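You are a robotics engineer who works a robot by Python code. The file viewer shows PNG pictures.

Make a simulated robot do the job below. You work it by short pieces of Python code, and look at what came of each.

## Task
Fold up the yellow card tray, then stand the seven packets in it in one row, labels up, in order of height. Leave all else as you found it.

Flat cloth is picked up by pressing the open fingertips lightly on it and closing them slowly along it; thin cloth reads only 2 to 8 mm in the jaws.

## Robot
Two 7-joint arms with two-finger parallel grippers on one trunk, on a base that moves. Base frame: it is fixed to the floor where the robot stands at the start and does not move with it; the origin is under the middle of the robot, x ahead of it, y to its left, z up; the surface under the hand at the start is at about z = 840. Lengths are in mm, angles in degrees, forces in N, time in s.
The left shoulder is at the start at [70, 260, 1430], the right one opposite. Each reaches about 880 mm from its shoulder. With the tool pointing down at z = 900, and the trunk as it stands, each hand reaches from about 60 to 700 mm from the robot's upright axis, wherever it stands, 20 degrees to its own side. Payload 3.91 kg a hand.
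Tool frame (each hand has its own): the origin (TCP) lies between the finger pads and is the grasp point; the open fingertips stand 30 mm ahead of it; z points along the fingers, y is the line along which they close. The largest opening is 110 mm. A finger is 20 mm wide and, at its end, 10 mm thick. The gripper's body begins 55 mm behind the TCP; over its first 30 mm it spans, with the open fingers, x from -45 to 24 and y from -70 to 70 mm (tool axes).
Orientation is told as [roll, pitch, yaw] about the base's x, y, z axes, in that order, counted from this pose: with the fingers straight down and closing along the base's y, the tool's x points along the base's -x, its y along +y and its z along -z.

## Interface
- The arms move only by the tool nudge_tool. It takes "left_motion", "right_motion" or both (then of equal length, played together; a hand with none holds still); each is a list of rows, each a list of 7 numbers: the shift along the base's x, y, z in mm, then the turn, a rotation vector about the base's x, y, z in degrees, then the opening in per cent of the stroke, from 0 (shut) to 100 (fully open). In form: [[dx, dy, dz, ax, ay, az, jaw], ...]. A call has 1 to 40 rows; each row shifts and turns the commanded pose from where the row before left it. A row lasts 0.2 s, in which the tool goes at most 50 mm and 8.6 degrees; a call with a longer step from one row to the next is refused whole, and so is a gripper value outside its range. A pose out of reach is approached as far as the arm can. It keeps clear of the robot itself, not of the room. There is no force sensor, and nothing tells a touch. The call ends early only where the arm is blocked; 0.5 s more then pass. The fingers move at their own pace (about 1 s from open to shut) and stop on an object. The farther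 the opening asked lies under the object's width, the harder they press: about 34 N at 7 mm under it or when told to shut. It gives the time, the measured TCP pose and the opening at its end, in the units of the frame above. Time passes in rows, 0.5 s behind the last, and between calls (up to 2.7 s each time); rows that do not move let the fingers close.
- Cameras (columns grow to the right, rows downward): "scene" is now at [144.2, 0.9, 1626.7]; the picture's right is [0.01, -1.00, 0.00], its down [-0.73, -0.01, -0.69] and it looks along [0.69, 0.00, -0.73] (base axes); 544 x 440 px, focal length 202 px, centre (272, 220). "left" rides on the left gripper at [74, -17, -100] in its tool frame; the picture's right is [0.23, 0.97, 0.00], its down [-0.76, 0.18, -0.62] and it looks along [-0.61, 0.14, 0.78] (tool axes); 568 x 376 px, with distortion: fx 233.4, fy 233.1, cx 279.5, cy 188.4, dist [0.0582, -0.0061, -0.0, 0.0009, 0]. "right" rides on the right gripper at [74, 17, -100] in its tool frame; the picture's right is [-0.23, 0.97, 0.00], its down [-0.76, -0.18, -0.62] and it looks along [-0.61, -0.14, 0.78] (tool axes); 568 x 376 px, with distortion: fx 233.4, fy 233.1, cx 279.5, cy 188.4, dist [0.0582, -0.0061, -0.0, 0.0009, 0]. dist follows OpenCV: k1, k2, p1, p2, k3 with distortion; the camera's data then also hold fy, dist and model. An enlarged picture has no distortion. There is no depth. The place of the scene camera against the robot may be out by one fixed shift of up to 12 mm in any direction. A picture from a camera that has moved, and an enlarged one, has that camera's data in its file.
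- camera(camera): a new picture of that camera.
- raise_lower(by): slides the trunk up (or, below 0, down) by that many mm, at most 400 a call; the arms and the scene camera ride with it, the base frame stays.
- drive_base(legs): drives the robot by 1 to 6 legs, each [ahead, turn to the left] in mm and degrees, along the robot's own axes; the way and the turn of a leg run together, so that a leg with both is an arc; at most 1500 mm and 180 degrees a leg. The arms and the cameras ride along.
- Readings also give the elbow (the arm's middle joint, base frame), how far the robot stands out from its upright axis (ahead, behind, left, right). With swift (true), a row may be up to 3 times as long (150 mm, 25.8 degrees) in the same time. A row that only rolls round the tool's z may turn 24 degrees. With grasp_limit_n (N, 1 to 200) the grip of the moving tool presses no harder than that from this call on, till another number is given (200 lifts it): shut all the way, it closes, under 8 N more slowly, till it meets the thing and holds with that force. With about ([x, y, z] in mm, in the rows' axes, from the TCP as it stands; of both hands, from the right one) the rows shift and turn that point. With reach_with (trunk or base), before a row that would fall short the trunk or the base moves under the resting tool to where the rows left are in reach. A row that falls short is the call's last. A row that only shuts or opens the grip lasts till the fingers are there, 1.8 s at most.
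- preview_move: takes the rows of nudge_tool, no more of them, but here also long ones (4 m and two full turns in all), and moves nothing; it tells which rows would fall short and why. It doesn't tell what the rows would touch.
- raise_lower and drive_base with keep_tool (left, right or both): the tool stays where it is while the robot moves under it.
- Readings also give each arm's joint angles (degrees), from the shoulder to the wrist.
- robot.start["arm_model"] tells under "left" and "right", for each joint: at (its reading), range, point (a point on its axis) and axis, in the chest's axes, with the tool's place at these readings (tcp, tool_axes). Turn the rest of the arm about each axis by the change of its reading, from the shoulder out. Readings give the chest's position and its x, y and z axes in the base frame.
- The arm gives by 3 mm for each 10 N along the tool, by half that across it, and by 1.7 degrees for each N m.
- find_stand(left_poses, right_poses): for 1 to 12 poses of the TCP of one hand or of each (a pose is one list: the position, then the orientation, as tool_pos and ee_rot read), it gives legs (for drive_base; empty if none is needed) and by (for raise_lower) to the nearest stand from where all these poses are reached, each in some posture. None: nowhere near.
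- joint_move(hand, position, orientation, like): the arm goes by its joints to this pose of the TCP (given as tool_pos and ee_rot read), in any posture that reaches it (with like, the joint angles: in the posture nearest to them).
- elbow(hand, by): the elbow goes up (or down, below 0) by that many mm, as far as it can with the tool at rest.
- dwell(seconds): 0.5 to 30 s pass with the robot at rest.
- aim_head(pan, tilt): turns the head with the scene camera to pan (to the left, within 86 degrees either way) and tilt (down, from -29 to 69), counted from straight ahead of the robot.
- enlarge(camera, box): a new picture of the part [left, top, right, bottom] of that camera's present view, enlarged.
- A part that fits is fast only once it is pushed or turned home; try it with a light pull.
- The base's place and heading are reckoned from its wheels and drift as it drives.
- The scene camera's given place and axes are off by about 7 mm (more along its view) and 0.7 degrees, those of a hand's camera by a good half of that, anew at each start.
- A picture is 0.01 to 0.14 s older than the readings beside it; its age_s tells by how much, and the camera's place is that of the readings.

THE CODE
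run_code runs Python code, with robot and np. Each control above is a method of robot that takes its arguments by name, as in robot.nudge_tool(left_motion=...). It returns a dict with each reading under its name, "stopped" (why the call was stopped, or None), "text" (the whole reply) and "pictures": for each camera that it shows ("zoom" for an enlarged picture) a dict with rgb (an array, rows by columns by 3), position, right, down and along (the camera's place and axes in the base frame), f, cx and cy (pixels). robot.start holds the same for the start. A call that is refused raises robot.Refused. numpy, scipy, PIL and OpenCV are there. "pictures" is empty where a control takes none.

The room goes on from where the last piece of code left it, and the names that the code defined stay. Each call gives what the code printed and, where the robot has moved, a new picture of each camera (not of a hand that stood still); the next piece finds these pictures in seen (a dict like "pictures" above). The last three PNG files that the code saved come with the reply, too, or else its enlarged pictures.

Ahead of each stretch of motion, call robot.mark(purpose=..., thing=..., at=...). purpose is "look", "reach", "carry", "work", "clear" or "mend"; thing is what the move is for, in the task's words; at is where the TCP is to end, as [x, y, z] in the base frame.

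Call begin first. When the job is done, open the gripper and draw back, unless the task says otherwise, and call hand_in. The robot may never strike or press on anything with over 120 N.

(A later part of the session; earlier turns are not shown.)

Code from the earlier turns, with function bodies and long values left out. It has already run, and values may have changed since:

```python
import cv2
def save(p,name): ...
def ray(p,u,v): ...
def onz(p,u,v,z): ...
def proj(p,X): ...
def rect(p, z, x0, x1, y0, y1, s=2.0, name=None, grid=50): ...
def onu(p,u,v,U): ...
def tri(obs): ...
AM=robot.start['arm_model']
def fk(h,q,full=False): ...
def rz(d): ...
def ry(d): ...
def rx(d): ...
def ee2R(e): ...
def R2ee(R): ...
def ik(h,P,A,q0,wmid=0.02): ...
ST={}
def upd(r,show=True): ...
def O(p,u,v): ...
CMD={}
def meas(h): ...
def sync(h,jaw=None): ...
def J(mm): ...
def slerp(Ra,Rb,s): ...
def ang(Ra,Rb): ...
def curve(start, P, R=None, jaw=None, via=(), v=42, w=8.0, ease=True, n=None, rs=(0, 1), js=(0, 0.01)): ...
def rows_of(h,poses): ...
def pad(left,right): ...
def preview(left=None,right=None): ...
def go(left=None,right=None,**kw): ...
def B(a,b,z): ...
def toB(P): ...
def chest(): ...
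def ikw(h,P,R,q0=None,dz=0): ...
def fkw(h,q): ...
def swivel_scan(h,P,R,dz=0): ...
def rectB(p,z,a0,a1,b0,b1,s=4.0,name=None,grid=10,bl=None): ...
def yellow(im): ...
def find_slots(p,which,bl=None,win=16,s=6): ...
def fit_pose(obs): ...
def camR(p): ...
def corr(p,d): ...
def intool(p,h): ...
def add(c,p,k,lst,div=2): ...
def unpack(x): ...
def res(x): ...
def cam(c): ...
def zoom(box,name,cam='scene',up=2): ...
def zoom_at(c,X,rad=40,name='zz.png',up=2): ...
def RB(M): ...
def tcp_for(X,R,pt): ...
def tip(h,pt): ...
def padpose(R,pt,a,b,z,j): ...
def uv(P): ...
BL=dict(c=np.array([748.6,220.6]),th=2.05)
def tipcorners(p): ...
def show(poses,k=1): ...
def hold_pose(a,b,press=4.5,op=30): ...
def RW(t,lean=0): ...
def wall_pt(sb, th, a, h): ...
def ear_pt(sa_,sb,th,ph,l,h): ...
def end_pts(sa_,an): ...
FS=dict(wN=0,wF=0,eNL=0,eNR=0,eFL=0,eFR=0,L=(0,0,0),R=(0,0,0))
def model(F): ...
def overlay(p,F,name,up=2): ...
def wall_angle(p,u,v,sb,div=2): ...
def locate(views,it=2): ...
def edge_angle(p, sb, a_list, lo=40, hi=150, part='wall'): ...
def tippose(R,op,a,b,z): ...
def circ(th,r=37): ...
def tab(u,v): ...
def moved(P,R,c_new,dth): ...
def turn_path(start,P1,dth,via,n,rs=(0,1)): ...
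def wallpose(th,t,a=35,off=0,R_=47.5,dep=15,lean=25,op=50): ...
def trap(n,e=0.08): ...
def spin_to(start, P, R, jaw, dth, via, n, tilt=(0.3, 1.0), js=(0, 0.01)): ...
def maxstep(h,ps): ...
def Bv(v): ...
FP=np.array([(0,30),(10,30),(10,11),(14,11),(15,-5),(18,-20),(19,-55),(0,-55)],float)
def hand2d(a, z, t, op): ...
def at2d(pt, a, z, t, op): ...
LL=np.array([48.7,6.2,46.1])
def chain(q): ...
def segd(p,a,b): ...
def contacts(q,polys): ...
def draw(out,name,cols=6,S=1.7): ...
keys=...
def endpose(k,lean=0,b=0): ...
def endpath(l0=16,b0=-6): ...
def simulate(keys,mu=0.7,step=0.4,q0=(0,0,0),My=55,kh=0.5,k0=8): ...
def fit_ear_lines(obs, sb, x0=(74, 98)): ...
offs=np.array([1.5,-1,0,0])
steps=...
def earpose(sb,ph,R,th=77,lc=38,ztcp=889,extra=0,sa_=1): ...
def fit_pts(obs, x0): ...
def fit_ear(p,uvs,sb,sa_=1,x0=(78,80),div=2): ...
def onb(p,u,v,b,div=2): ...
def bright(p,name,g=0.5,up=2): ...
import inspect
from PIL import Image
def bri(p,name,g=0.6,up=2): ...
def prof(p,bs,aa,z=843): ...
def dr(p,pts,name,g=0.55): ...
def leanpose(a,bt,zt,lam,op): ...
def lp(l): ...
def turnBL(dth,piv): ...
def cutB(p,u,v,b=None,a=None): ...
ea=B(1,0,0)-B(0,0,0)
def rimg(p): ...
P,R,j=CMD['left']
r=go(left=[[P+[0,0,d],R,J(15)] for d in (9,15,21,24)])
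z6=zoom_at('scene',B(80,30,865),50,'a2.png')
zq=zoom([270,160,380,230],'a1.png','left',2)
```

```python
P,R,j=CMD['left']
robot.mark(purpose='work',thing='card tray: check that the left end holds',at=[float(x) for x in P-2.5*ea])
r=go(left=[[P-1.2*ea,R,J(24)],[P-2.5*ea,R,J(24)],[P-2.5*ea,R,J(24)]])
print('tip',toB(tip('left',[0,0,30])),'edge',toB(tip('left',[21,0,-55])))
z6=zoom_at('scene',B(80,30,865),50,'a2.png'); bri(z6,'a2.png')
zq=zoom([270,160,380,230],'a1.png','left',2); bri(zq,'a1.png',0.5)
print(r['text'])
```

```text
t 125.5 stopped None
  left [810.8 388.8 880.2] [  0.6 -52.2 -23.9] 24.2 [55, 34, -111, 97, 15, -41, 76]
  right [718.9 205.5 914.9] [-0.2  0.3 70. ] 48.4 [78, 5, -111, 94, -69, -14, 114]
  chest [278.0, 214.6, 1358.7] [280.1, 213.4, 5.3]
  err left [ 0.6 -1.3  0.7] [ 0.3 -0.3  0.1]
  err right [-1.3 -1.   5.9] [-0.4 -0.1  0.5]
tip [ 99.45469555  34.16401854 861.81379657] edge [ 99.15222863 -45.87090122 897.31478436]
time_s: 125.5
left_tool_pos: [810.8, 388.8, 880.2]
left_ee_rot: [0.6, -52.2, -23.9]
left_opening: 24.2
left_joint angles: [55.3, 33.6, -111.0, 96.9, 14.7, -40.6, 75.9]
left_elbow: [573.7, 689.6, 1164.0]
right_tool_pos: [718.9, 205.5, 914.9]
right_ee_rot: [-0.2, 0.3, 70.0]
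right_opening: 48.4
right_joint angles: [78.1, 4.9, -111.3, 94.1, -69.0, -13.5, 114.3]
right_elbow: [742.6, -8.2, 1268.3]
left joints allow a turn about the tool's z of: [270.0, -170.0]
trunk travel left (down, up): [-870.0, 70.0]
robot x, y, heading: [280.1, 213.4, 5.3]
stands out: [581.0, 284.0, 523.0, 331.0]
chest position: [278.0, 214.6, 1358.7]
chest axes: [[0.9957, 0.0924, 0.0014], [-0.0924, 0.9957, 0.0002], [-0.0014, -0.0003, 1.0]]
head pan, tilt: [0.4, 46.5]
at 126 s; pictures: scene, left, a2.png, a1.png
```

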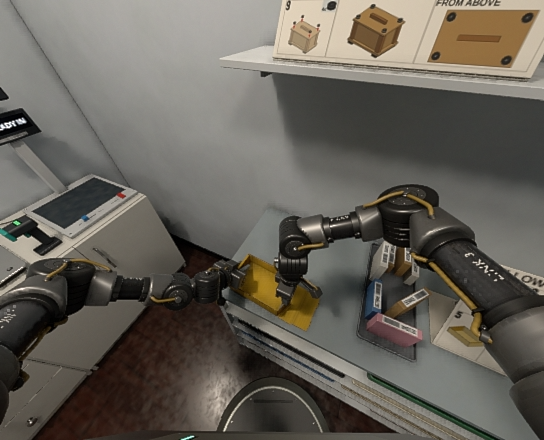

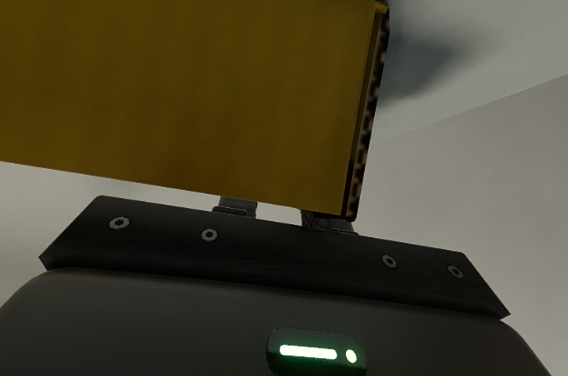

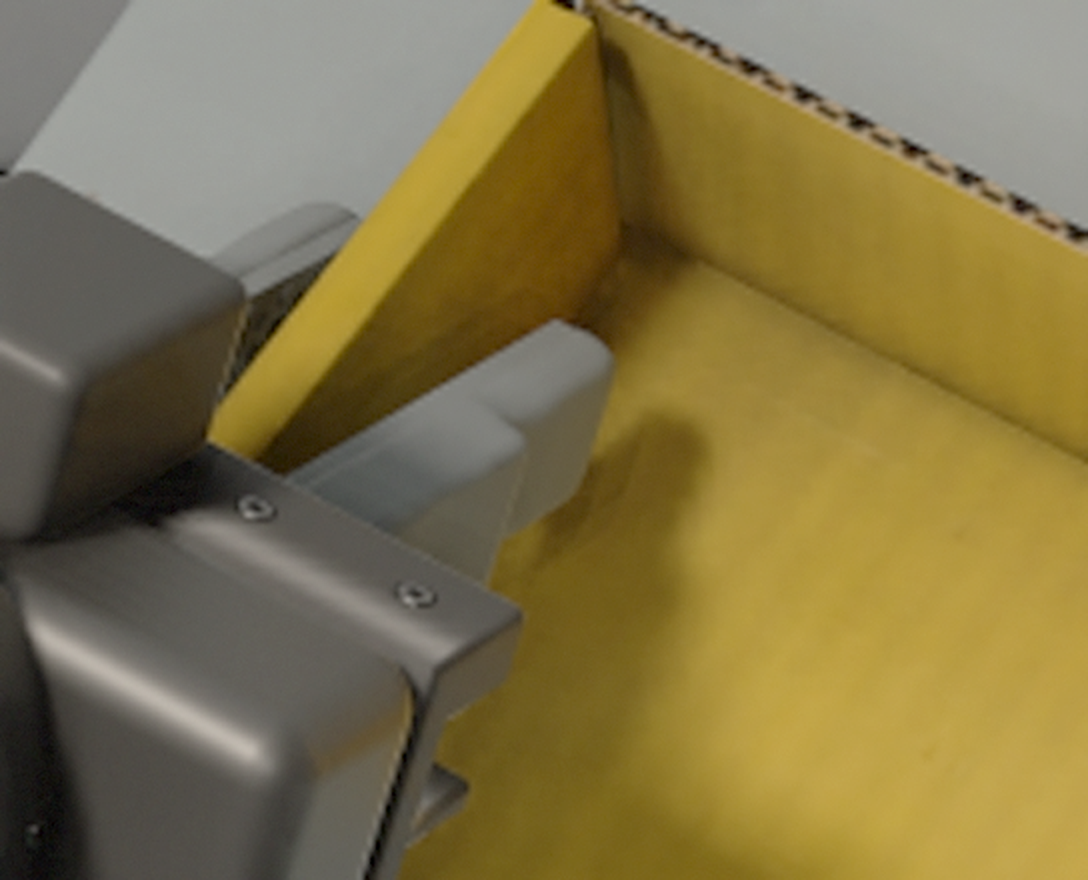

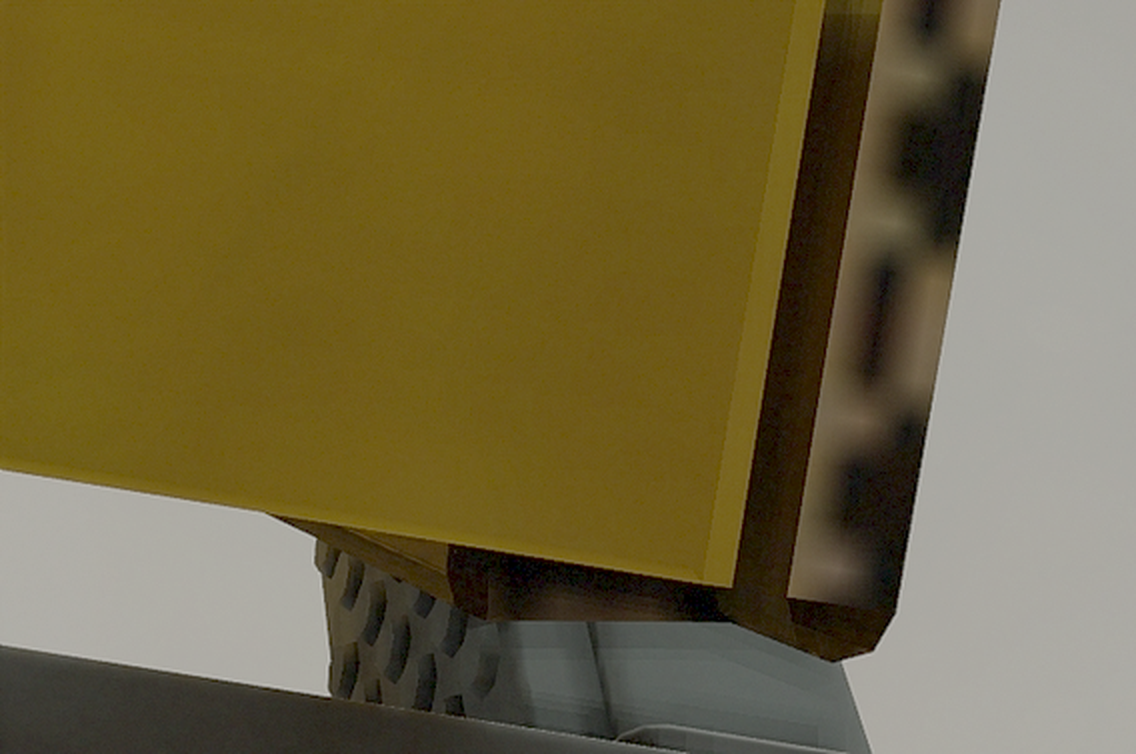

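```python
FS.update(L=(88.5,83,98)); 
pr=cam('right'); overlay(pr,FS,'a1.png')
zs=zoom_at('scene',B(-120,0,850),100,'a2.png'); overlay(zs,FS,'a2.png')
zs2=zoom_at('scene',B(30,0,860),100,'a3.png'); overlay(zs2,FS,'a3.png')
```

```text
at 126 s; pictures: a1.png, a2.png, a3.png
```

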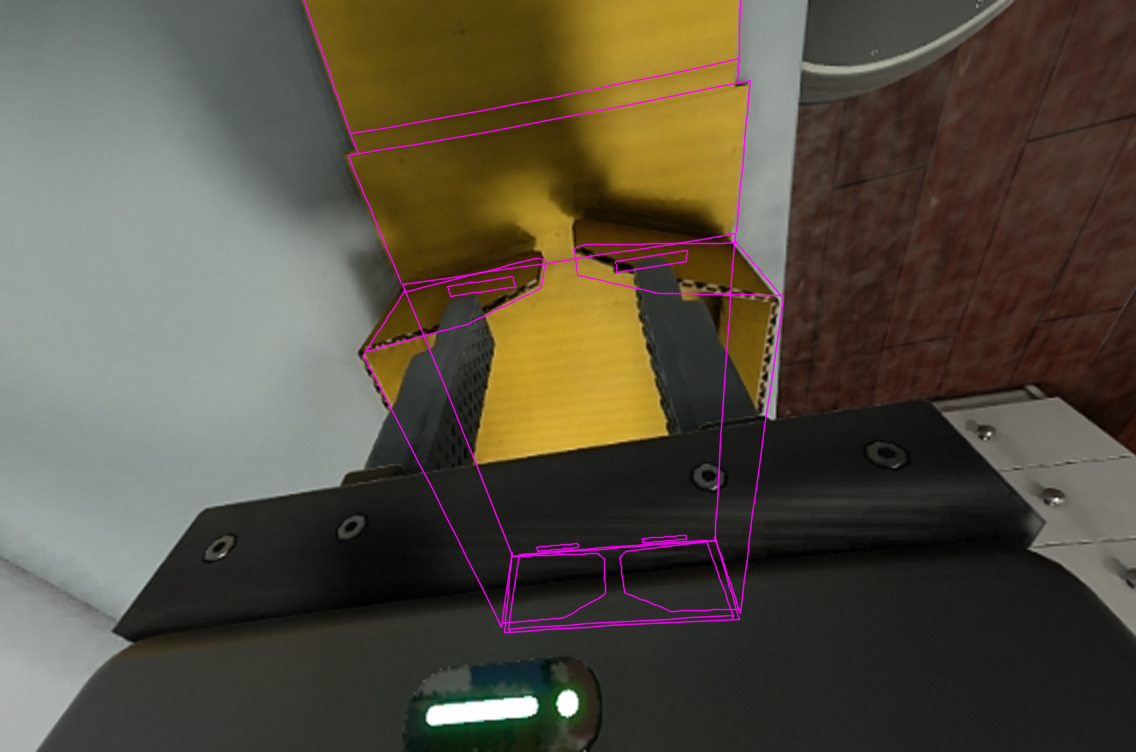

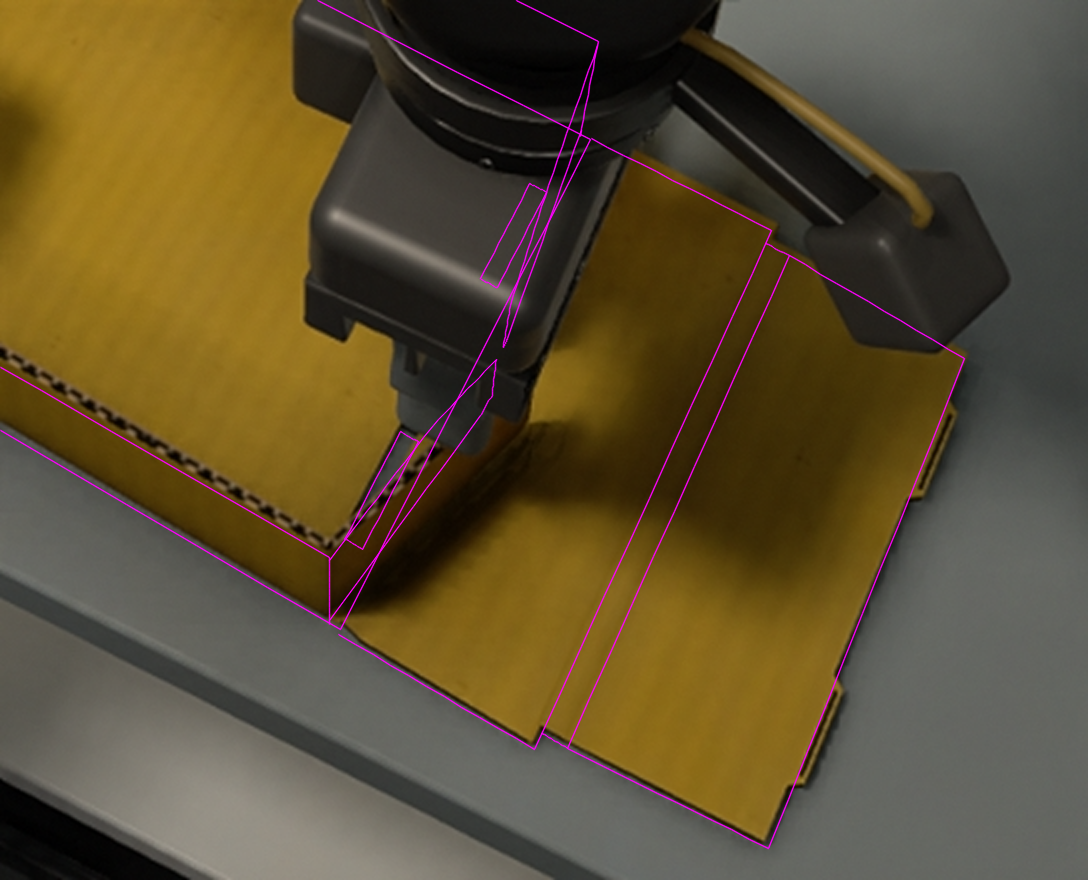

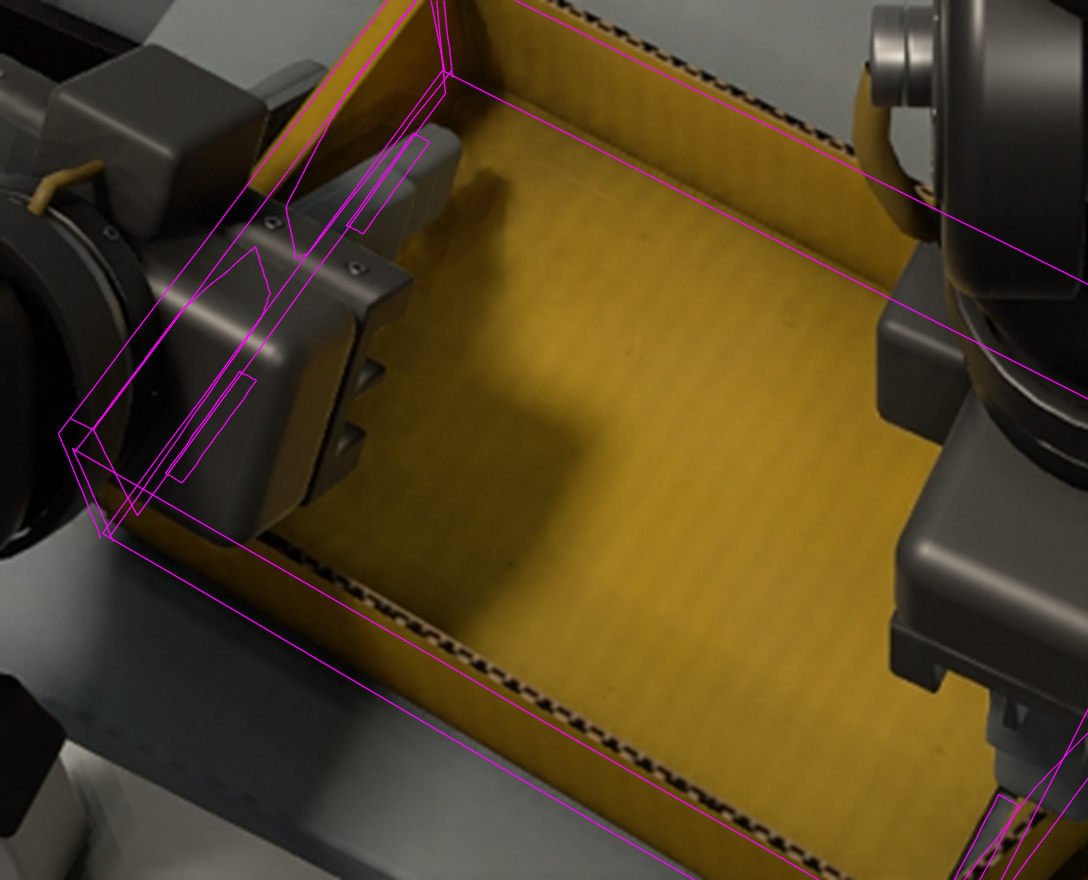

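```python
FP0=FP.copy()
FP=np.array([[0,30],[10,30],[10,19],[14,18],[15,8],[18,-1],[19,-22],[0,-22]],float)
K=[]
for e_ in (20,27,35,45,55):
    s_=9+3*(e_-20)/35
    tp=np.array([102.3+101*np.cos(np.radians(e_)),842+101*np.sin(np.radians(e_))]); bo=tp-s_*np.array([.5,.866])+np.array([.866,-.5])*1.0
    K.append(at2d('Bo',*bo,30,44))
for e_ in (65,75,85):
    K.append(at2d('Bo',102.3+89*np.cos(np.radians(e_))+1,842+89*np.sin(np.radians(e_)),30,44))
for ph_ in (5,20,35,50,62):
    K.append(at2d('Bo',102+38*(-np.sin(np.radians(ph_)))+np.cos(np.radians(ph_)),893+38*np.cos(np.radians(ph_))+np.sin(np.radians(ph_)),30,44))
K.append(at2d('Ap',106.0,883.5,30,44))
K2=[at2d('Ap',105.5,z_,t_,o_) for t_,o_,z_ in steps]
K0=[at2d('Bo',200,835,30,44)]
out=simulate(K0+K+K2,mu=1.0); draw(out,'a1.png',cols=6,S=1.25)
for kk,q,F in out:
    A_,B_=hand2d(*kk); print(kk.round(1),'Bo',B_[1].round(1),'Ap',A_[0].round(1),q.round(),np.round(F,1))
```

```text
[236.3 878.2  30.   44. ] Bo [193.6 868.3] Ap [240.3 841.3] [14.  5.  6.] [0.  0.5]
[231.1 889.   30.   44. ] Bo [188.4 879. ] Ap [235.1 852. ] [20.  6.  7.] [0. 1.]
[223.5 900.5  30.   44. ] Bo [180.8 890.5] Ap [227.5 863.5] [29.  6.  7.] [0.  0.8]
[211.7 913.2  30.   44. ] Bo [169.  903.3] Ap [215.8 876.3] [37.  7.  8.] [0.  1.9]
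[197.8 923.8  30.   44. ] Bo [155.1 913.8] Ap [201.9 886.8] [45. 12.  9.] [0.  3.5]
[183.6 932.6  30.   44. ] Bo [140.9 922.7] Ap [187.7 895.7] [59.  9.  6.] [0.  0.9]
[169.  937.9  30.   44. ] Bo [126.3 928. ] Ap [173.1 901. ] [68.  9.  6.] [0.  0.9]
[153.8 940.6  30.   44. ] Bo [111.1 930.7] Ap [157.8 903.7] [78.  9.  7.] [0. 1.]
[142.4 940.9  30.   44. ] Bo [ 99.7 930.9] Ap [146.4 903.9] [85. 10.  7.] [0. 1.]
[132.7 939.   30.   44. ] Bo [ 89.9 929.1] Ap [136.7 902.1] [90. 12.  9.] [0.  1.4]
[123.7 934.7  30.   44. ] Bo [ 81.  924.7] Ap [127.8 897.7] [91. 22. 10.] [0.  1.8]
[116.2 928.2  30.   44. ] Bo [ 73.5 918.2] Ap [120.3 891.2] [91. 33. 15.] [0. 2.]
[111.6 921.7  30.   44. ] Bo [ 68.9 911.7] Ap [115.7 884.7] [91. 42. 19.] [0.  2.9]
[101.9 920.5  30.   44. ] Bo [ 59.2 910.5] Ap [106.  883.5] [98. 41. 18.] [0.  2.2]
[101.  917.   27.   40.7] Bo [ 60.3 904. ] Ap [105.5 881. ] [93. 53. 24.] [0.  1.6]
[ 99.4 914.3  22.   37.5] Bo [ 61.5 897.3] Ap [105.5 879.5] [90. 61. 30.] [0.  1.6]
[ 97.9 911.7  17.   34.3] Bo [ 63.1 891. ] Ap [105.5 878. ] [89. 68. 37.] [0.  1.8]
[ 96.8 908.7  12.5  31.1] Bo [ 65.4 884.9] Ap [105.5 876. ] [87. 75. 42.] [0. 2.]
[ 95.9 905.1   8.   27.9] Bo [ 68.  878.8] Ap [105.5 873.5] [86. 83. 47.] [0.2 2. ]
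[ 95.3 901.3   4.   24.7] Bo [ 70.9 872.9] Ap [105.5 870.5] [86. 89. 52.] [6.3 2.2]
[ 95.3 897.7   1.   21.5] Bo [ 74. 868.] Ap [105.5 867.5] [87. 95. 57.] [6.6 2.5]
[ 96.4 894.5   0.   18.3] Bo [ 77.2 864.5] Ap [105.5 864.5] [ 87. 101.  60.] [4.  2.9]
[ 98.  892.    0.   15.1] Bo [ 80.4 862. ] Ap [105.5 862. ] [ 87. 105.  63.] [2.1 3.7]
[ 99.6 890.    0.   11.9] Bo [ 83.6 860. ] Ap [105.5 860. ] [ 87. 107.  68.] [2.7 3.8]
at 126 s; pictures: a1.png
```

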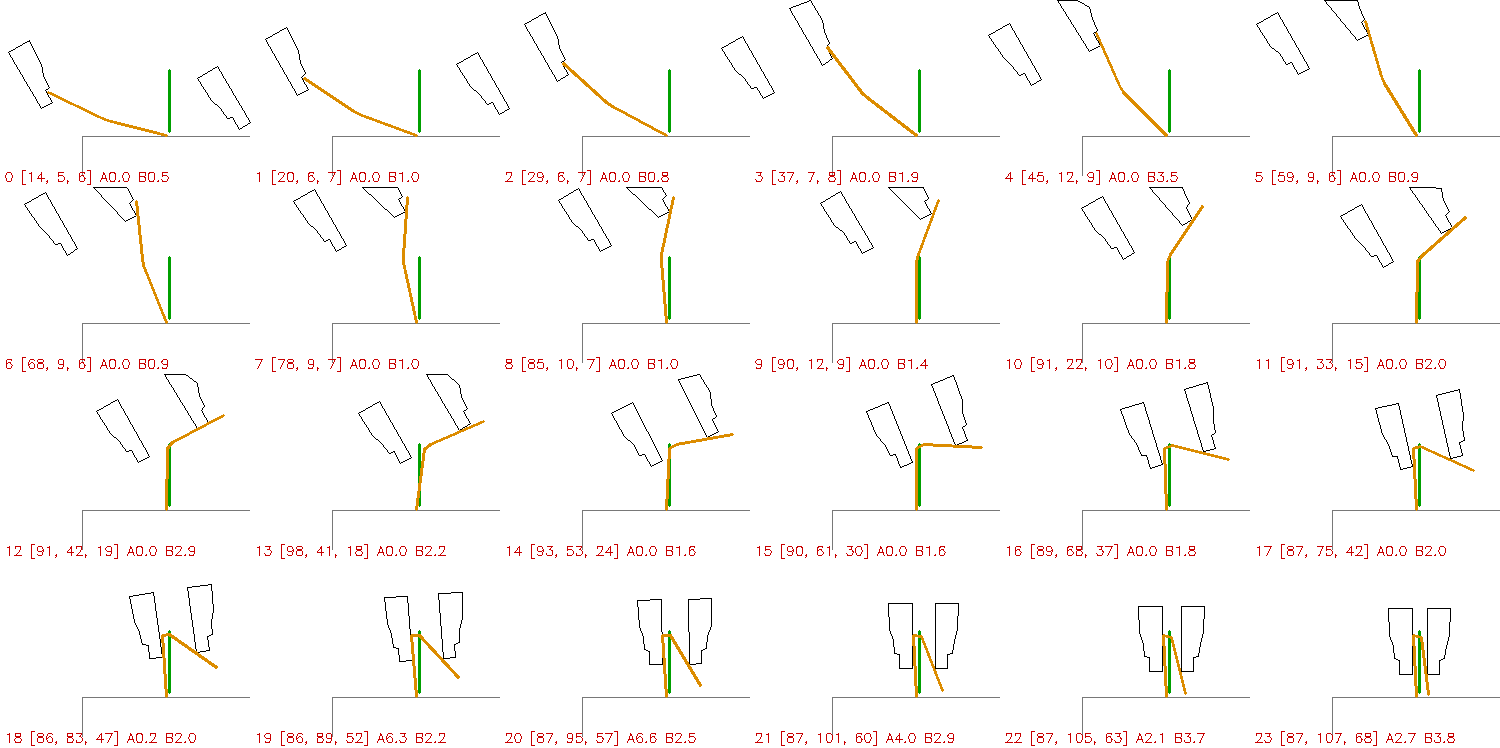

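```python
OP=36
K=[]
for e_ in (27,35,45,55):
    s_=8+3*(e_-20)/35
    tp=np.array([102.3+102*np.cos(np.radians(e_)),842+102*np.sin(np.radians(e_))]); bo=tp-s_*np.array([.5,.866])+np.array([.866,-.5])*1.0
    K.append(at2d('Bo',*bo,30,OP))
for e_ in (65,75,85):
    K.append(at2d('Bo',102.3+91.5*np.cos(np.radians(e_))+1,842+91.5*np.sin(np.radians(e_)),30,OP))
for ph_ in (5,20,35,48):
    K.append(at2d('Bo',102+41*(-np.sin(np.radians(ph_)))+np.cos(np.radians(ph_)),893+41*np.cos(np.radians(ph_))+np.sin(np.radians(ph_)),30,OP))
K.append(at2d('Bp',75,909,30,OP))
K2=[at2d('Bp',72.8,900.8,25,OP),at2d('Bp',71.6,892.8,19,OP)]+[at2d('Ap',105.5,z_,t_,o_) for t_,o_,z_ in((13,32.7,877.6),(8,29.3,874),(4,25,870.4),(1,19.5,866.7),(0,13.5,862))]
out=simulate([at2d('Bo',200,835,30,OP)]+K+K2,mu=1.0); draw(out,'a1.png',cols=6,S=1.25)
for kk,q,F in out:
    A_,B_=hand2d(*kk); print(kk.round(1),'Bo',B_[1].round(1),'Ap',A_[0].round(1),q.round(),np.round(F,1))
LEAN=52
def rpose(k,bt=33,lean=LEAN,da=0,dz=0):
    Ra=RB(rx(k[2])); R=RB(rx(k[2])@ry(-lean))
    tc=B(-k[0]+da,bt,k[1]+dz)+(30-9*np.sin(np.radians(lean)))*Ra[:,2]
    return [tc-30*R[:,2],R,J(k[3])]
pre=rpose(at2d('Bo',214,874,30,OP))
print('pre',toB(pre[0]).round(1),R2ee(pre[1]),'turn',ang(CMD['right'][1],pre[1]))
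print(ikw('right',pre[0],pre[1]))
```

```text
[229.  892.3  30.   36. ] Bo [189.7 880.4] Ap [229.6 857.4] [20.  6.  8.] [0.  0.5]
[221.3 903.9  30.   36. ] Bo [182.1 892. ] Ap [221.9 869. ] [27.  7.  9.] [0.  0.9]
[209.5 916.8  30.   36. ] Bo [170.2 904.8] Ap [210.1 881.8] [37.  7.  9.] [0.  0.8]
[195.4 927.5  30.   36. ] Bo [156.2 915.5] Ap [196.  892.5] [48.  7.  8.] [0.  0.9]
[181.2 936.9  30.   36. ] Bo [142.  924.9] Ap [181.8 901.9] [59.  6.  8.] [0.  0.8]
[166.2 942.4  30.   36. ] Bo [127.  930.4] Ap [166.8 907.4] [68.  7.  8.] [0.  0.9]
[150.5 945.1  30.   36. ] Bo [111.3 933.2] Ap [151.1 910.2] [78.  7.  9.] [0.  0.9]
[138.7 945.9  30.   36. ] Bo [ 99.4 933.9] Ap [139.3 910.9] [85.  7.  9.] [0. 1.]
[128.2 943.9  30.   36. ] Bo [ 88.9 931.9] Ap [128.8 908.9] [90.  9. 11.] [0.  1.4]
[118.6 939.1  30.   36. ] Bo [ 79.3 927.2] Ap [119.1 904.2] [91. 20. 12.] [0.  1.6]
[111.4 933.2  30.   36. ] Bo [ 72.2 921.2] Ap [112.  898.2] [91. 31. 15.] [0.  1.8]
[105.6 926.   30.   36. ] Bo [ 66.3 914. ] Ap [106.2 891. ] [91. 40. 20.] [0.  2.5]
[101.8 920.4  25.   36. ] Bo [ 63.7 905. ] Ap [105.4 885.6] [90. 52. 26.] [0.  1.5]
[ 98.4 915.3  19.   36. ] Bo [ 62.1 896.1] Ap [105.6 881.1] [90. 62. 33.] [0.  1.6]
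[ 96.3 910.5  13.   32.7] Bo [ 63.9 887.2] Ap [105.5 877.6] [89. 72. 40.] [0.  1.9]
[ 95.2 905.7   8.   29.3] Bo [ 66.6 879.5] Ap [105.5 874. ] [86. 81. 46.] [0.6 1.9]
[ 95.1 901.2   4.   25. ] Bo [ 70.6 872.8] Ap [105.5 870.4] [86. 89. 52.] [5.9 2.3]
[ 96.3 896.9   1.   19.5] Bo [ 76.  867.2] Ap [105.5 866.7] [87. 94. 63.] [5.8 2.9]
[ 98.8 892.    0.   13.5] Bo [ 82. 862.] Ap [105.5 862. ] [ 87. 104.  67.] [4.1 3.8]
pre [-251.     9.4  882.1] [ 43.16069176 -43.03439954 -56.09736845] turn 117.96396861595113
(array([  64.90620977,   12.93912991, -147.        ,  116.7540081 ,   12.58603446, -106.65054189,  172.        ]), np.float64(32.48237182243014), np.float64(2.842170943040401e-14))
at 126 s; pictures: a1.png
```

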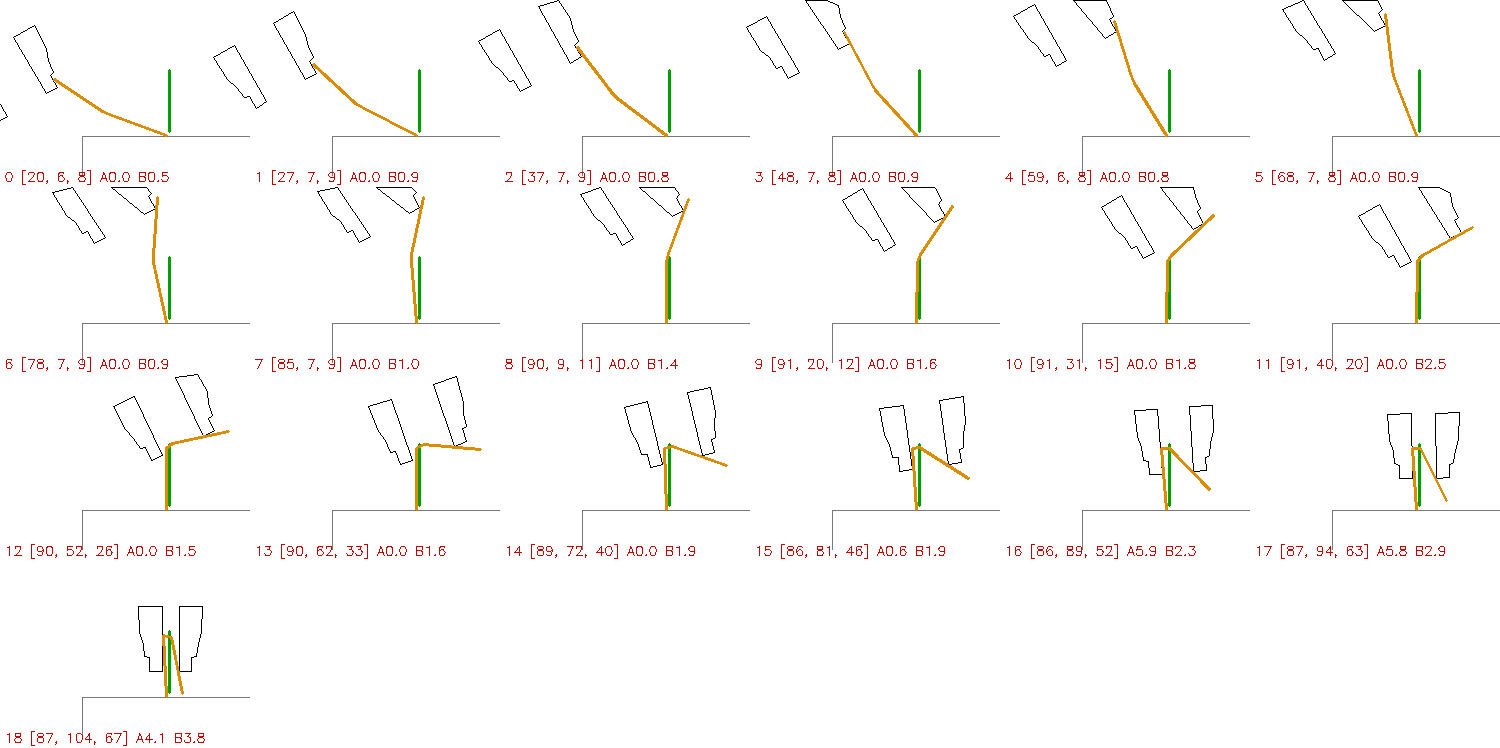

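```python
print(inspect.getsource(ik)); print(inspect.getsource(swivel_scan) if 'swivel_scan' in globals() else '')
print({h:[j['range'] for j in AM[h]['joints']] if 'joints' in AM[h] else AM[h].keys() for h in('left','right')})
st=CMD['right']
path=curve(st,pre[0],pre[1],pre[2],via=[st[0]+[0,0,50],pre[0]+[0,0,50]],rs=(0.1,1))
preview(right=path)
```

```text
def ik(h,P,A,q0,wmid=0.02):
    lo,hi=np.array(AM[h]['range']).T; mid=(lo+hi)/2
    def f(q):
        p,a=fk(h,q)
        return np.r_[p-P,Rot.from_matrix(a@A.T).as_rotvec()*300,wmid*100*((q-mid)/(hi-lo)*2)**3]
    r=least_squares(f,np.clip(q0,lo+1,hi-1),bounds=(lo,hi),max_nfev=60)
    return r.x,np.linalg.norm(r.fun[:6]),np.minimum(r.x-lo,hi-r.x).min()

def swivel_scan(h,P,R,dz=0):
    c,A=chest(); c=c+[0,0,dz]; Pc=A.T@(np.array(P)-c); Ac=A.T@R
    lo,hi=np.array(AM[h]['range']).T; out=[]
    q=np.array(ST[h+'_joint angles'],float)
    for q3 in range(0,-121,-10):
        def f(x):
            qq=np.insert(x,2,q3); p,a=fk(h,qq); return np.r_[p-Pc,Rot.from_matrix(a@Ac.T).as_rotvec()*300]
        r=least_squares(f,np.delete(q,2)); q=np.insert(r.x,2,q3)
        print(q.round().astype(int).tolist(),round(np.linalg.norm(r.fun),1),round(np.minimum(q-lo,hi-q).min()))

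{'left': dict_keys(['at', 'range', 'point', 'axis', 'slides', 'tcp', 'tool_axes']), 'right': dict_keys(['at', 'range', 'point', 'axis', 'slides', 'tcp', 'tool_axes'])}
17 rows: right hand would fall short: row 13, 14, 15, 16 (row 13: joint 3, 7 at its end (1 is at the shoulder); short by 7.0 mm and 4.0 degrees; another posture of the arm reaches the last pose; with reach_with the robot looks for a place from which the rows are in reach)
at 126 s; pictures: scene
```

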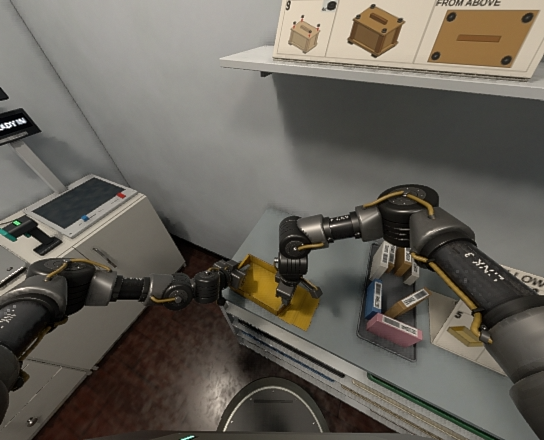

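```python
print(AM['right']['range'],AM['left']['range'])
def all_ik(h,P,R,n=60,seed=0):
    rng=np.random.default_rng(seed); lo,hi=np.array(AM[h]['range']).T; S=[]
    for i in range(n):
        q,e,m=ikw(h,P,R,q0=lo+(hi-lo)*(0.1+0.8*rng.random(7)))
        if e<1 and not any(np.abs(q-s).max()<15 for s,_ in S): S.append((q,m))
    return S
for nm,p in (('pre',pre),('top',rpose(K[7])),('end',rpose(K2[-1]))):
    for flip in(0,1):
        R=p[1]@rz(180*flip)
        print(nm,'flip',flip)
        for q,m in all_ik('right',p[0],R,30):
            el=fkw('right',q)[2][3]
            print('   ',q.round().astype(int).tolist(),round(m),el.round())
```

```text
[[-66.0, 170.0], [-23.0, 147.0], [-147.0, 147.0], [2.0, 144.0], [-84.0, 84.0], [-115.0, 115.0], [-172.0, 172.0]] [[-66.0, 170.0], [-23.0, 147.0], [-147.0, 147.0], [2.0, 144.0], [-84.0, 84.0], [-115.0, 115.0], [-172.0, 172.0]]
pre flip 0
    [-20, 9, -40, 116, 52, -31, 27] 28 [269. -84. 996.]
    [47, 25, -113, 116, -56, -111, -152] 4 [ 633. -151. 1107.]
pre flip 1
    [-18, 11, -45, 116, 57, -32, -152] 20 [285. -99. 994.]
    [49, 25, -116, 116, -51, -110, 27] 5 [ 642. -147. 1115.]
top flip 0
    [-10, -10, -44, 113, 64, -32, 5] 13 [320.  44. 992.]
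    [60, 14, -121, 115, -6, -107, 166] 6 [ 692.  -75. 1159.]
    [31, 15, -73, 112, -74, -114, -172] 0 [ 580.  -86. 1045.]
top flip 1
    [-5, -5, -52, 112, 74, -35, -172] 0 [353.  16. 984.]
    [48, 18, -100, 114, -38, -109, -3] 6 [ 649.  -98. 1107.]
end flip 0
    [44, 7, -102, 94, -1, -109, 122] 6 [ 634.  -31. 1084.]
    [-1, -23, -41, 85, 79, -23, -16] 0 [ 373.  129. 1018.]
end flip 1
    [41, 7, -93, 93, -19, -110, -48] 5 [ 618.  -33. 1070.]
    [-1, -23, -41, 85, 79, -23, 164] 0 [ 373.  129. 1018.]
at 126 s; pictures: none, as the robot has not moved
```

```python
def rpose(k,bt=33,lean=LEAN,flip=0,da=0,dz=0):
    Ra=RB(rx(k[2])); R=RB(rx(k[2])@ry(-lean))@rz(180*flip)
    tc=B(-k[0]+da,bt,k[1]+dz)+(30-9*abs(np.sin(np.radians(lean))))*Ra[:,2]
    return [tc-30*R[:,2],R,J(k[3])]
def follow(h,poses,q0=None):
    q=np.array(ST[h+'_joint angles'] if q0 is None else q0,float); o=[]
    for p in poses:
        q,e,m=ikw(h,p[0],p[1],q0=q); o.append((q,e,m))
    return o
kpre=at2d('Bo',214,874,30,OP)
for lean,bt in((0,30),(25,30),(52,33),(-25,-30),(-52,-33)):
    ps_=[rpose(k,bt,lean,1) for k in (kpre,K[7],K2[-1])]
    pth=curve(st,ps_[0][0],ps_[0][1],ps_[0][2],via=[st[0]+[0,0,50],ps_[0][0]+[0,0,50]],rs=(0.1,1))
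    o=follow('right',pth[::2]+ps_)
    print('lean',lean,'rows',len(pth))
    for q,e,m in o[-3:]: print('   ',q.round().astype(int).tolist(),round(e,1),round(m),fkw('right',q)[2][3].round())
    preview(right=pth+[rpose(k,bt,lean,1) for k in K+K2])
```

```text
lean 0 rows 13
    [37, 50, -73, 116, -43, -32, -26] 0.0 28 [ 563. -293. 1152.]
    [61, 34, -90, 114, -50, -32, -1] 0.0 30 [ 677. -199. 1200.]
    [78, 5, -115, 86, -63, -10, 20] 0.0 21 [ 739.   -8. 1266.]
32 rows: every row is in reach
lean 25 rows 13
    [8, 43, -62, 124, 10, -64, -81] 0.0 20 [ 450. -269. 1068.]
    [11, 19, -42, 122, -28, -82, -68] 0.0 22 [ 475. -135. 1007.]
    [24, 7, -59, 99, -3, -103, -91] 0.0 12 [ 541.  -45. 1019.]
32 rows: right hand would fall short: row 12 (row 12: joint 3 at its end (1 is at the shoulder); short by 9.0 mm and 6.0 degrees; another posture of the arm reaches the last pose; with reach_with the robot looks for a place from which the rows are in reach)
lean 52 rows 13
    [49, 25, -116, 116, -51, -110, 27] 0.0 5 [ 642. -147. 1115.]
    [48, 18, -100, 114, -38, -109, -3] 0.0 6 [ 649.  -98. 1107.]
    [41, 7, -93, 93, -19, -110, -48] 0.0 5 [ 618.  -33. 1070.]
32 rows: right hand would fall short: row 8, 9, 10, 11, 12, 13, 28, 29, 30 (row 8: joint 3, 5 at its end (1 is at the shoulder); short by 3.0 mm and 1.0 degrees; another posture of the arm reaches the last pose; with reach_with the robot looks for a place from which the rows are in reach)
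lean -25 rows 14
    [48, 48, -85, 108, -48, -2, -22] 0.0 36 [ 602. -278. 1175.]
    [62, 34, -91, 106, -49, -2, -6] 0.0 35 [ 681. -195. 1205.]
    [75, 7, -112, 79, -59, 14, 11] 0.0 25 [ 734.  -23. 1248.]
33 rows: every row is in reach
lean -52 rows 16
    [60, 36, -103, 82, -53, 38, -33] 0.0 31 [ 665. -210. 1190.]
    [67, 25, -101, 80, -51, 40, -19] 0.0 33 [ 708. -140. 1216.]
    [72, -1, -127, 50, -53, 60, -4] 0.0 20 [ 721.   24. 1225.]
35 rows: every row is in reach
at 126 s; pictures: scene
```

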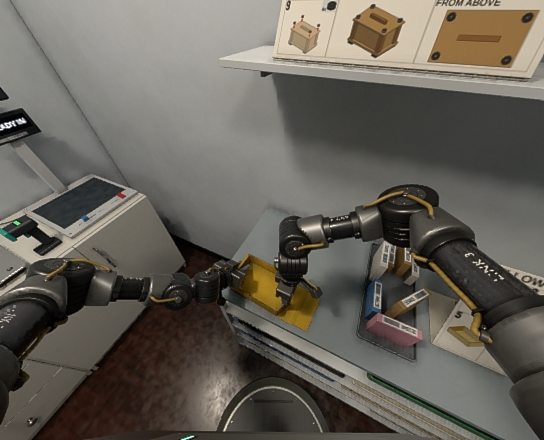

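```python
P,R,j=CMD['left']
P=P-[0,0,3]
robot.mark(purpose='reach',thing='card tray: hold it by the finished left end',at=[float(x) for x in P])
r=go(left=[[P,R,0],[P,R,0]],grasp_limit_n=25)
LH=[np.array(x) if i<2 else x for i,x in enumerate(CMD['left'])]
def ltilt(deg,up=0):
    M=rz(BL['th'])@rx(-deg)@rz(-BL['th']); piv=B(103.4,0,841)
    return [piv+M@(LH[0]-piv)+[0,0,up],M@LH[1],0]
print('flap tip when tilted', toB(B(103.4,0,841)+rz(BL['th'])@rx(-11)@rz(-BL['th'])@(B(-203,0,842)-B(103.4,0,841))))
kpre=at2d('Bo',207,878,30,OP)
pre=rpose(kpre,-30,-20,1)
st=[meas('right')[0]*0+CMD['right'][0],CMD['right'][1],CMD['right'][2]]
RPp=curve(st,pre[0],pre[1],pre[2],via=[st[0]+[0,0,75],pre[0]+0.25*(pre[0]-st[0])*[1,1,0]+[0,0,60]],rs=(0.12,1),js=(0.25,0.3))
n=len(RPp)
fr=np.clip((np.arange(1,n+1)-3)/(n-4),0,1); fr=fr*fr*(3-2*fr)
LP=[ltilt(11*f,1.5*f) for f in fr]
for p,f in zip(RPp,fr):
    tips=np.array([toB(p[0]+p[1]@np.array([x,y,30])) for x in(-10,10) for y in(-34,-18,18,34)])
    print(round(11*f,1),'tips a',tips[:,0].min().round(),tips[:,0].max().round(),'zmin',tips[:,2].min().round(),'inner tip z',tips[tips[:,0].argmax(),2].round(),'flap tip z',round(842+307*np.sin(np.radians(11*f))))
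preview(left=LP,right=RPp)
```

```text
t 126.4 stopped None
  left [811.5 390.  876.7] [  0.1 -52.  -23.6] 9.5 [55, 34, -111, 96, 14, -40, 76]
  right [719.1 205.7 914.9] [-0.2  0.3 70. ] 48.4 [78, 5, -111, 94, -69, -14, 114]
  chest [278.2, 215.1, 1358.8] [280.1, 213.4, 5.3]
  err left [ 1.3 -0.1  0.2] [ 0.1 -0.  -0. ]
  err right [-1.1 -0.8  5.9] [-0.4 -0.1  0.5]
flap tip when tilted [-197.17976001    0.          900.44550337]
0.0 tips a -121.0 -97.0 zmin 899.0 inner tip z 899.0 flap tip z 842
0.0 tips a -134.0 -103.0 zmin 909.0 inner tip z 911.0 flap tip z 842
0.0 tips a -149.0 -110.0 zmin 915.0 inner tip z 919.0 flap tip z 842
0.3 tips a -165.0 -120.0 zmin 918.0 inner tip z 925.0 flap tip z 844
1.1 tips a -183.0 -132.0 zmin 918.0 inner tip z 928.0 flap tip z 848
2.4 tips a -201.0 -145.0 zmin 916.0 inner tip z 930.0 flap tip z 855
3.9 tips a -219.0 -159.0 zmin 912.0 inner tip z 929.0 flap tip z 863
5.5 tips a -235.0 -172.0 zmin 906.0 inner tip z 927.0 flap tip z 871
7.1 tips a -249.0 -185.0 zmin 898.0 inner tip z 923.0 flap tip z 880
8.6 tips a -260.0 -195.0 zmin 889.0 inner tip z 917.0 flap tip z 888
9.9 tips a -266.0 -203.0 zmin 878.0 inner tip z 910.0 flap tip z 895
10.7 tips a -268.0 -207.0 zmin 866.0 inner tip z 901.0 flap tip z 899
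11.0 tips a -267.0 -205.0 zmin 853.0 inner tip z 886.0 flap tip z 901
11.0 tips a -264.0 -202.0 zmin 847.0 inner tip z 881.0 flap tip z 901
14 rows: every row is in reach
at 126 s; pictures: scene, left
```

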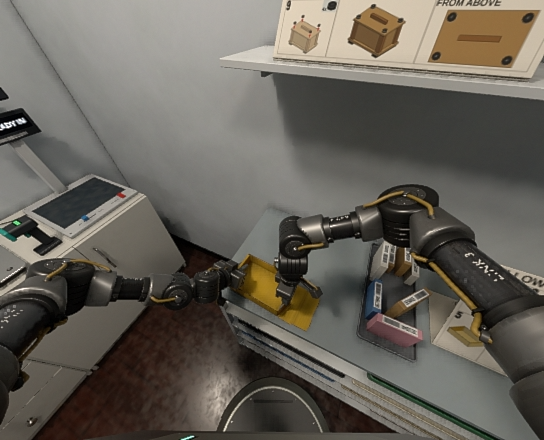

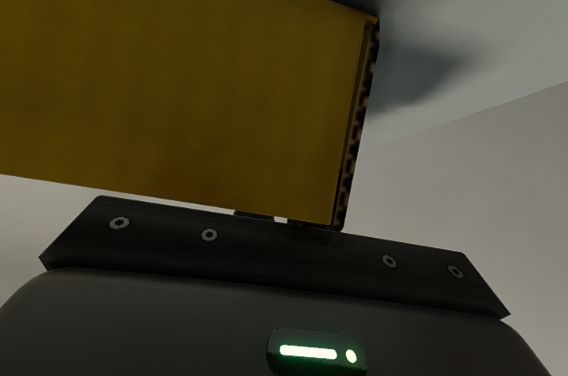

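```python
RPp=[[st[0]+[0,0,9],st[1],st[2]]]+RPp; LP=[LP[0]]+LP
robot.mark(purpose='reach',thing='card tray: get under the right end flap',at=[float(x) for x in pre[0]])
r=go(left=LP,right=RPp)
pr=cam('right'); bri(pr,'a1.png',0.8)
zs=zoom_at('scene',B(-150,0,880),110,'a2.png')
```

```text
t 130.4 stopped None
  left [813.8 394.9 878.4] [-17.  -50.9  -9.8] 9.1 [54, 36, -108, 95, 11, -30, 85]
  right [644.5  81.8 891.6] [-31.7 -16.8 166.8] 35.7 [65, 46, -113, 114, -28, -8, -15]
  chest [280.7, 213.9, 1358.4] [280.1, 213.4, 5.3]
  err left [ 0.9 -1.5  0.5] [ 0.3 -0.3  0.4]
  err right [-0.7 -1.5  0.5] [ 0.  -0.4 -0.1]
at 130 s; pictures: scene, right, left, a1.png, a2.png
```

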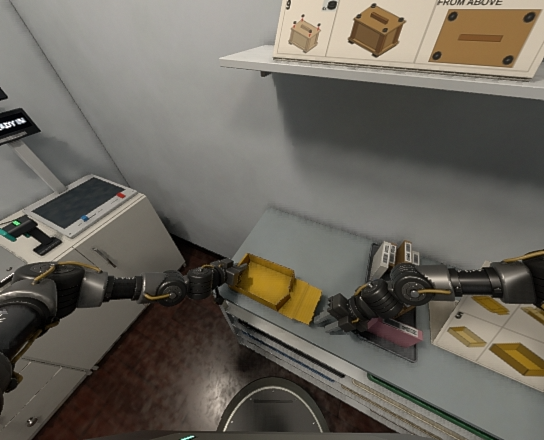

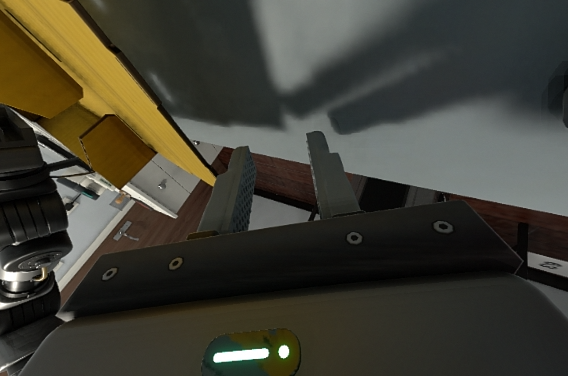

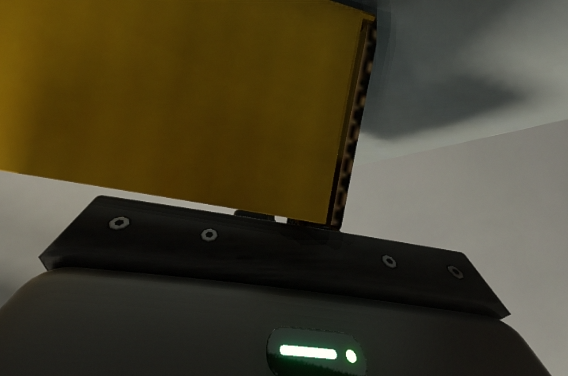

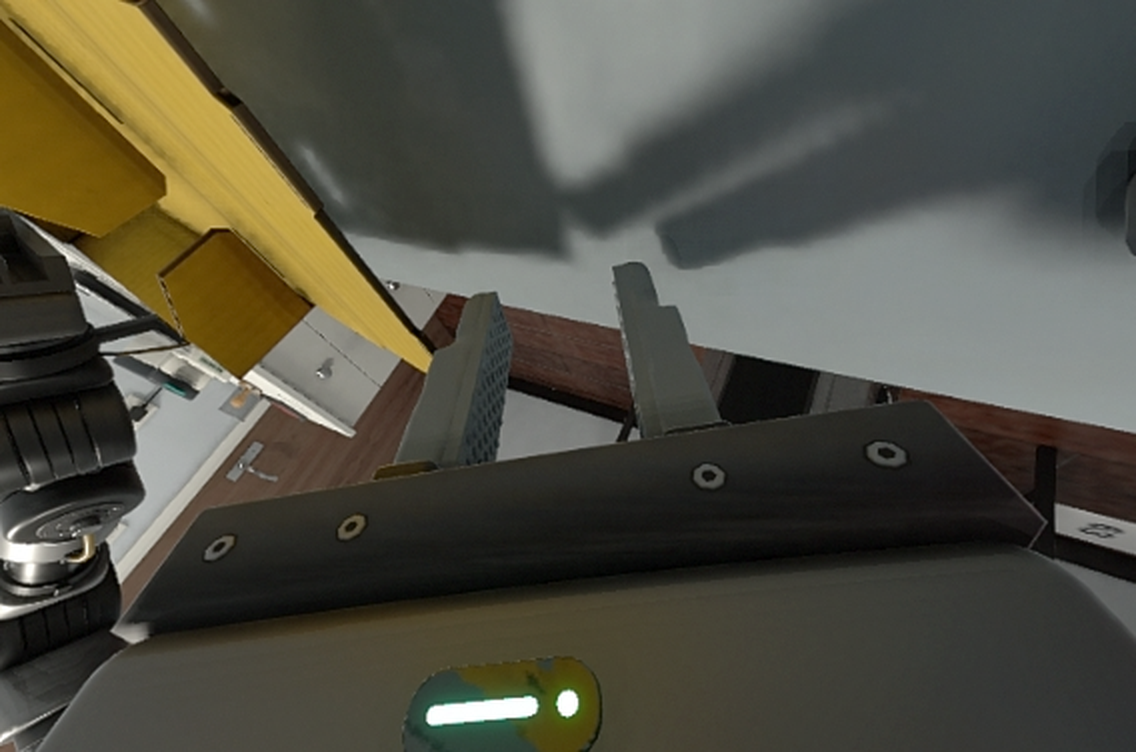

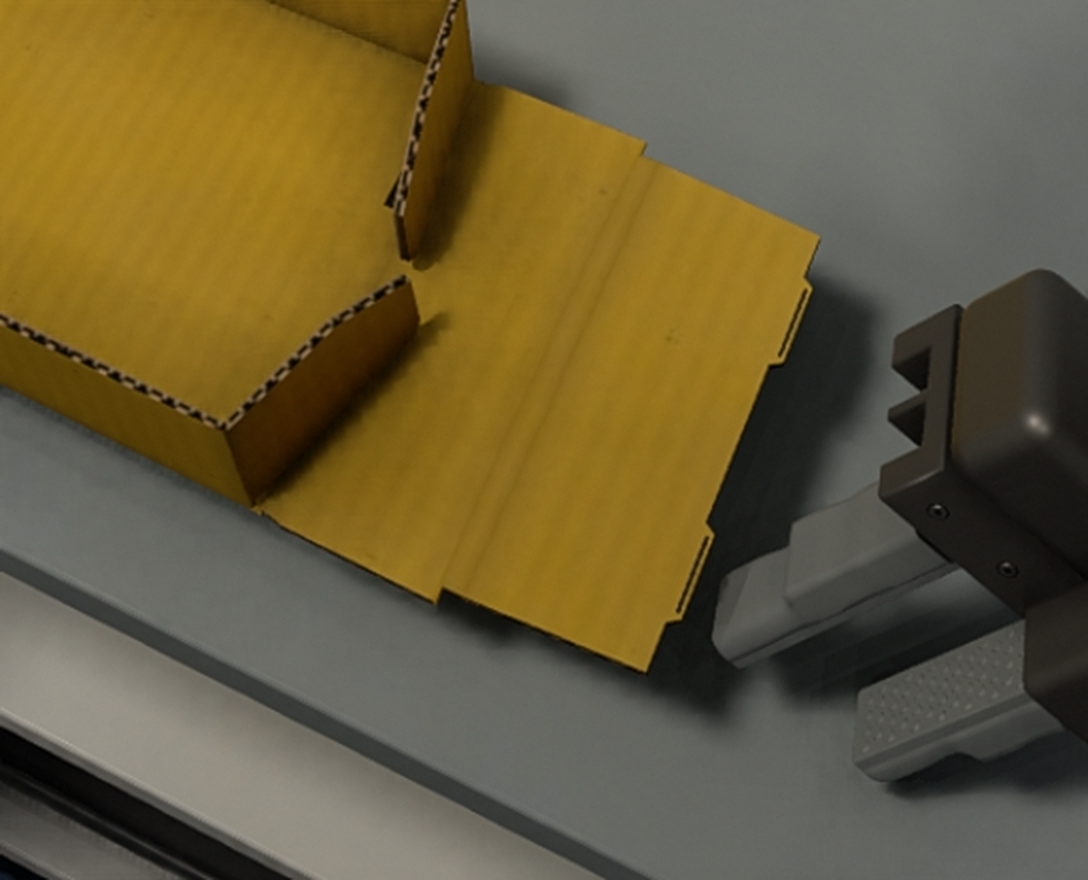

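```python
for nm,(l,s) in dict(near_tab=((318,213),(714,536)),far_tab=((228,95),(785,365))).items():
    X=tri([O(pr,*l),O(zs,*s)]); print(nm,toB(X[0]).round(1),X[1:])
for y in(-28,-18,18,28): print(y,[toB(tip('right',[x,y,30])).round(1) for x in(-10,10)])
```

```text
near_tab [-192.5    2.1  884. ] ([17.4, 17.4],)
far_tab [-199.1   41.7  891.1] ([8.9, 8.9],)
-28 [array([-211.8,  -39.3,  884.1]), array([-208.4,  -20.5,  878.4])]
-18 [array([-220.5,  -39.3,  879.1]), array([-217.1,  -20.5,  873.3])]
18 [array([-251.6,  -39.2,  861. ]), array([-248.2,  -20.4,  855.2])]
28 [array([-260.2,  -39.2,  856. ]), array([-256.8,  -20.3,  850.2])]
at 130 s; pictures: none, as the robot has not moved
```

```python
def lines_on(p,Ls,name,g=0.8,cols=None):
    im=(255*(p['rgb']/255.)**g).astype(np.uint8); im=cv2.resize(im,None,fx=2,fy=2,interpolation=cv2.INTER_CUBIC)
    for i,L_ in enumerate(Ls):
        L_=np.array(L_); X=np.concatenate([np.linspace(u_,v_,10) for u_,v_ in zip(L_[:-1],L_[1:])])
        zc_=(X-p['position'])@p['along']; X=X[zc_>0.45*np.linalg.norm(X-p['position'],axis=1)]
        if len(X)>1: cv2.polylines(im,[np.round(proj(p,X)*2).astype(np.int32)],False,(cols or [(255,0,255),(0,255,255),(255,0,0),(0,255,0)])[i%(len(cols) if cols else 4)],1,cv2.LINE_AA)
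    Image.fromarray(im).save(name)
def tilted(pts,tau):
    M=rz(BL['th'])@rx(-tau)@rz(-BL['th']); piv=B(103.4,0,841); return [piv+M@(B(*q)-piv)+[0,0,1.5] for q in pts]
edge=[(-203.3,-60.4,843),(-203.3,-47,843),(-206.5,-46,843),(-206.5,-23,843),(-203.3,-22,843),(-203.3,22,843),(-206.5,23,843),(-206.5,46,843),(-203.3,47,843),(-203.3,60.4,843)]
lines_on(pr,[tilted(edge,t_) for t_ in(7,9,11)],'a1.png'); lines_on(zs,[tilted(edge,t_) for t_ in(7,9,11)],'a2.png')
```

```text
at 130 s; pictures: a1.png, a2.png
```

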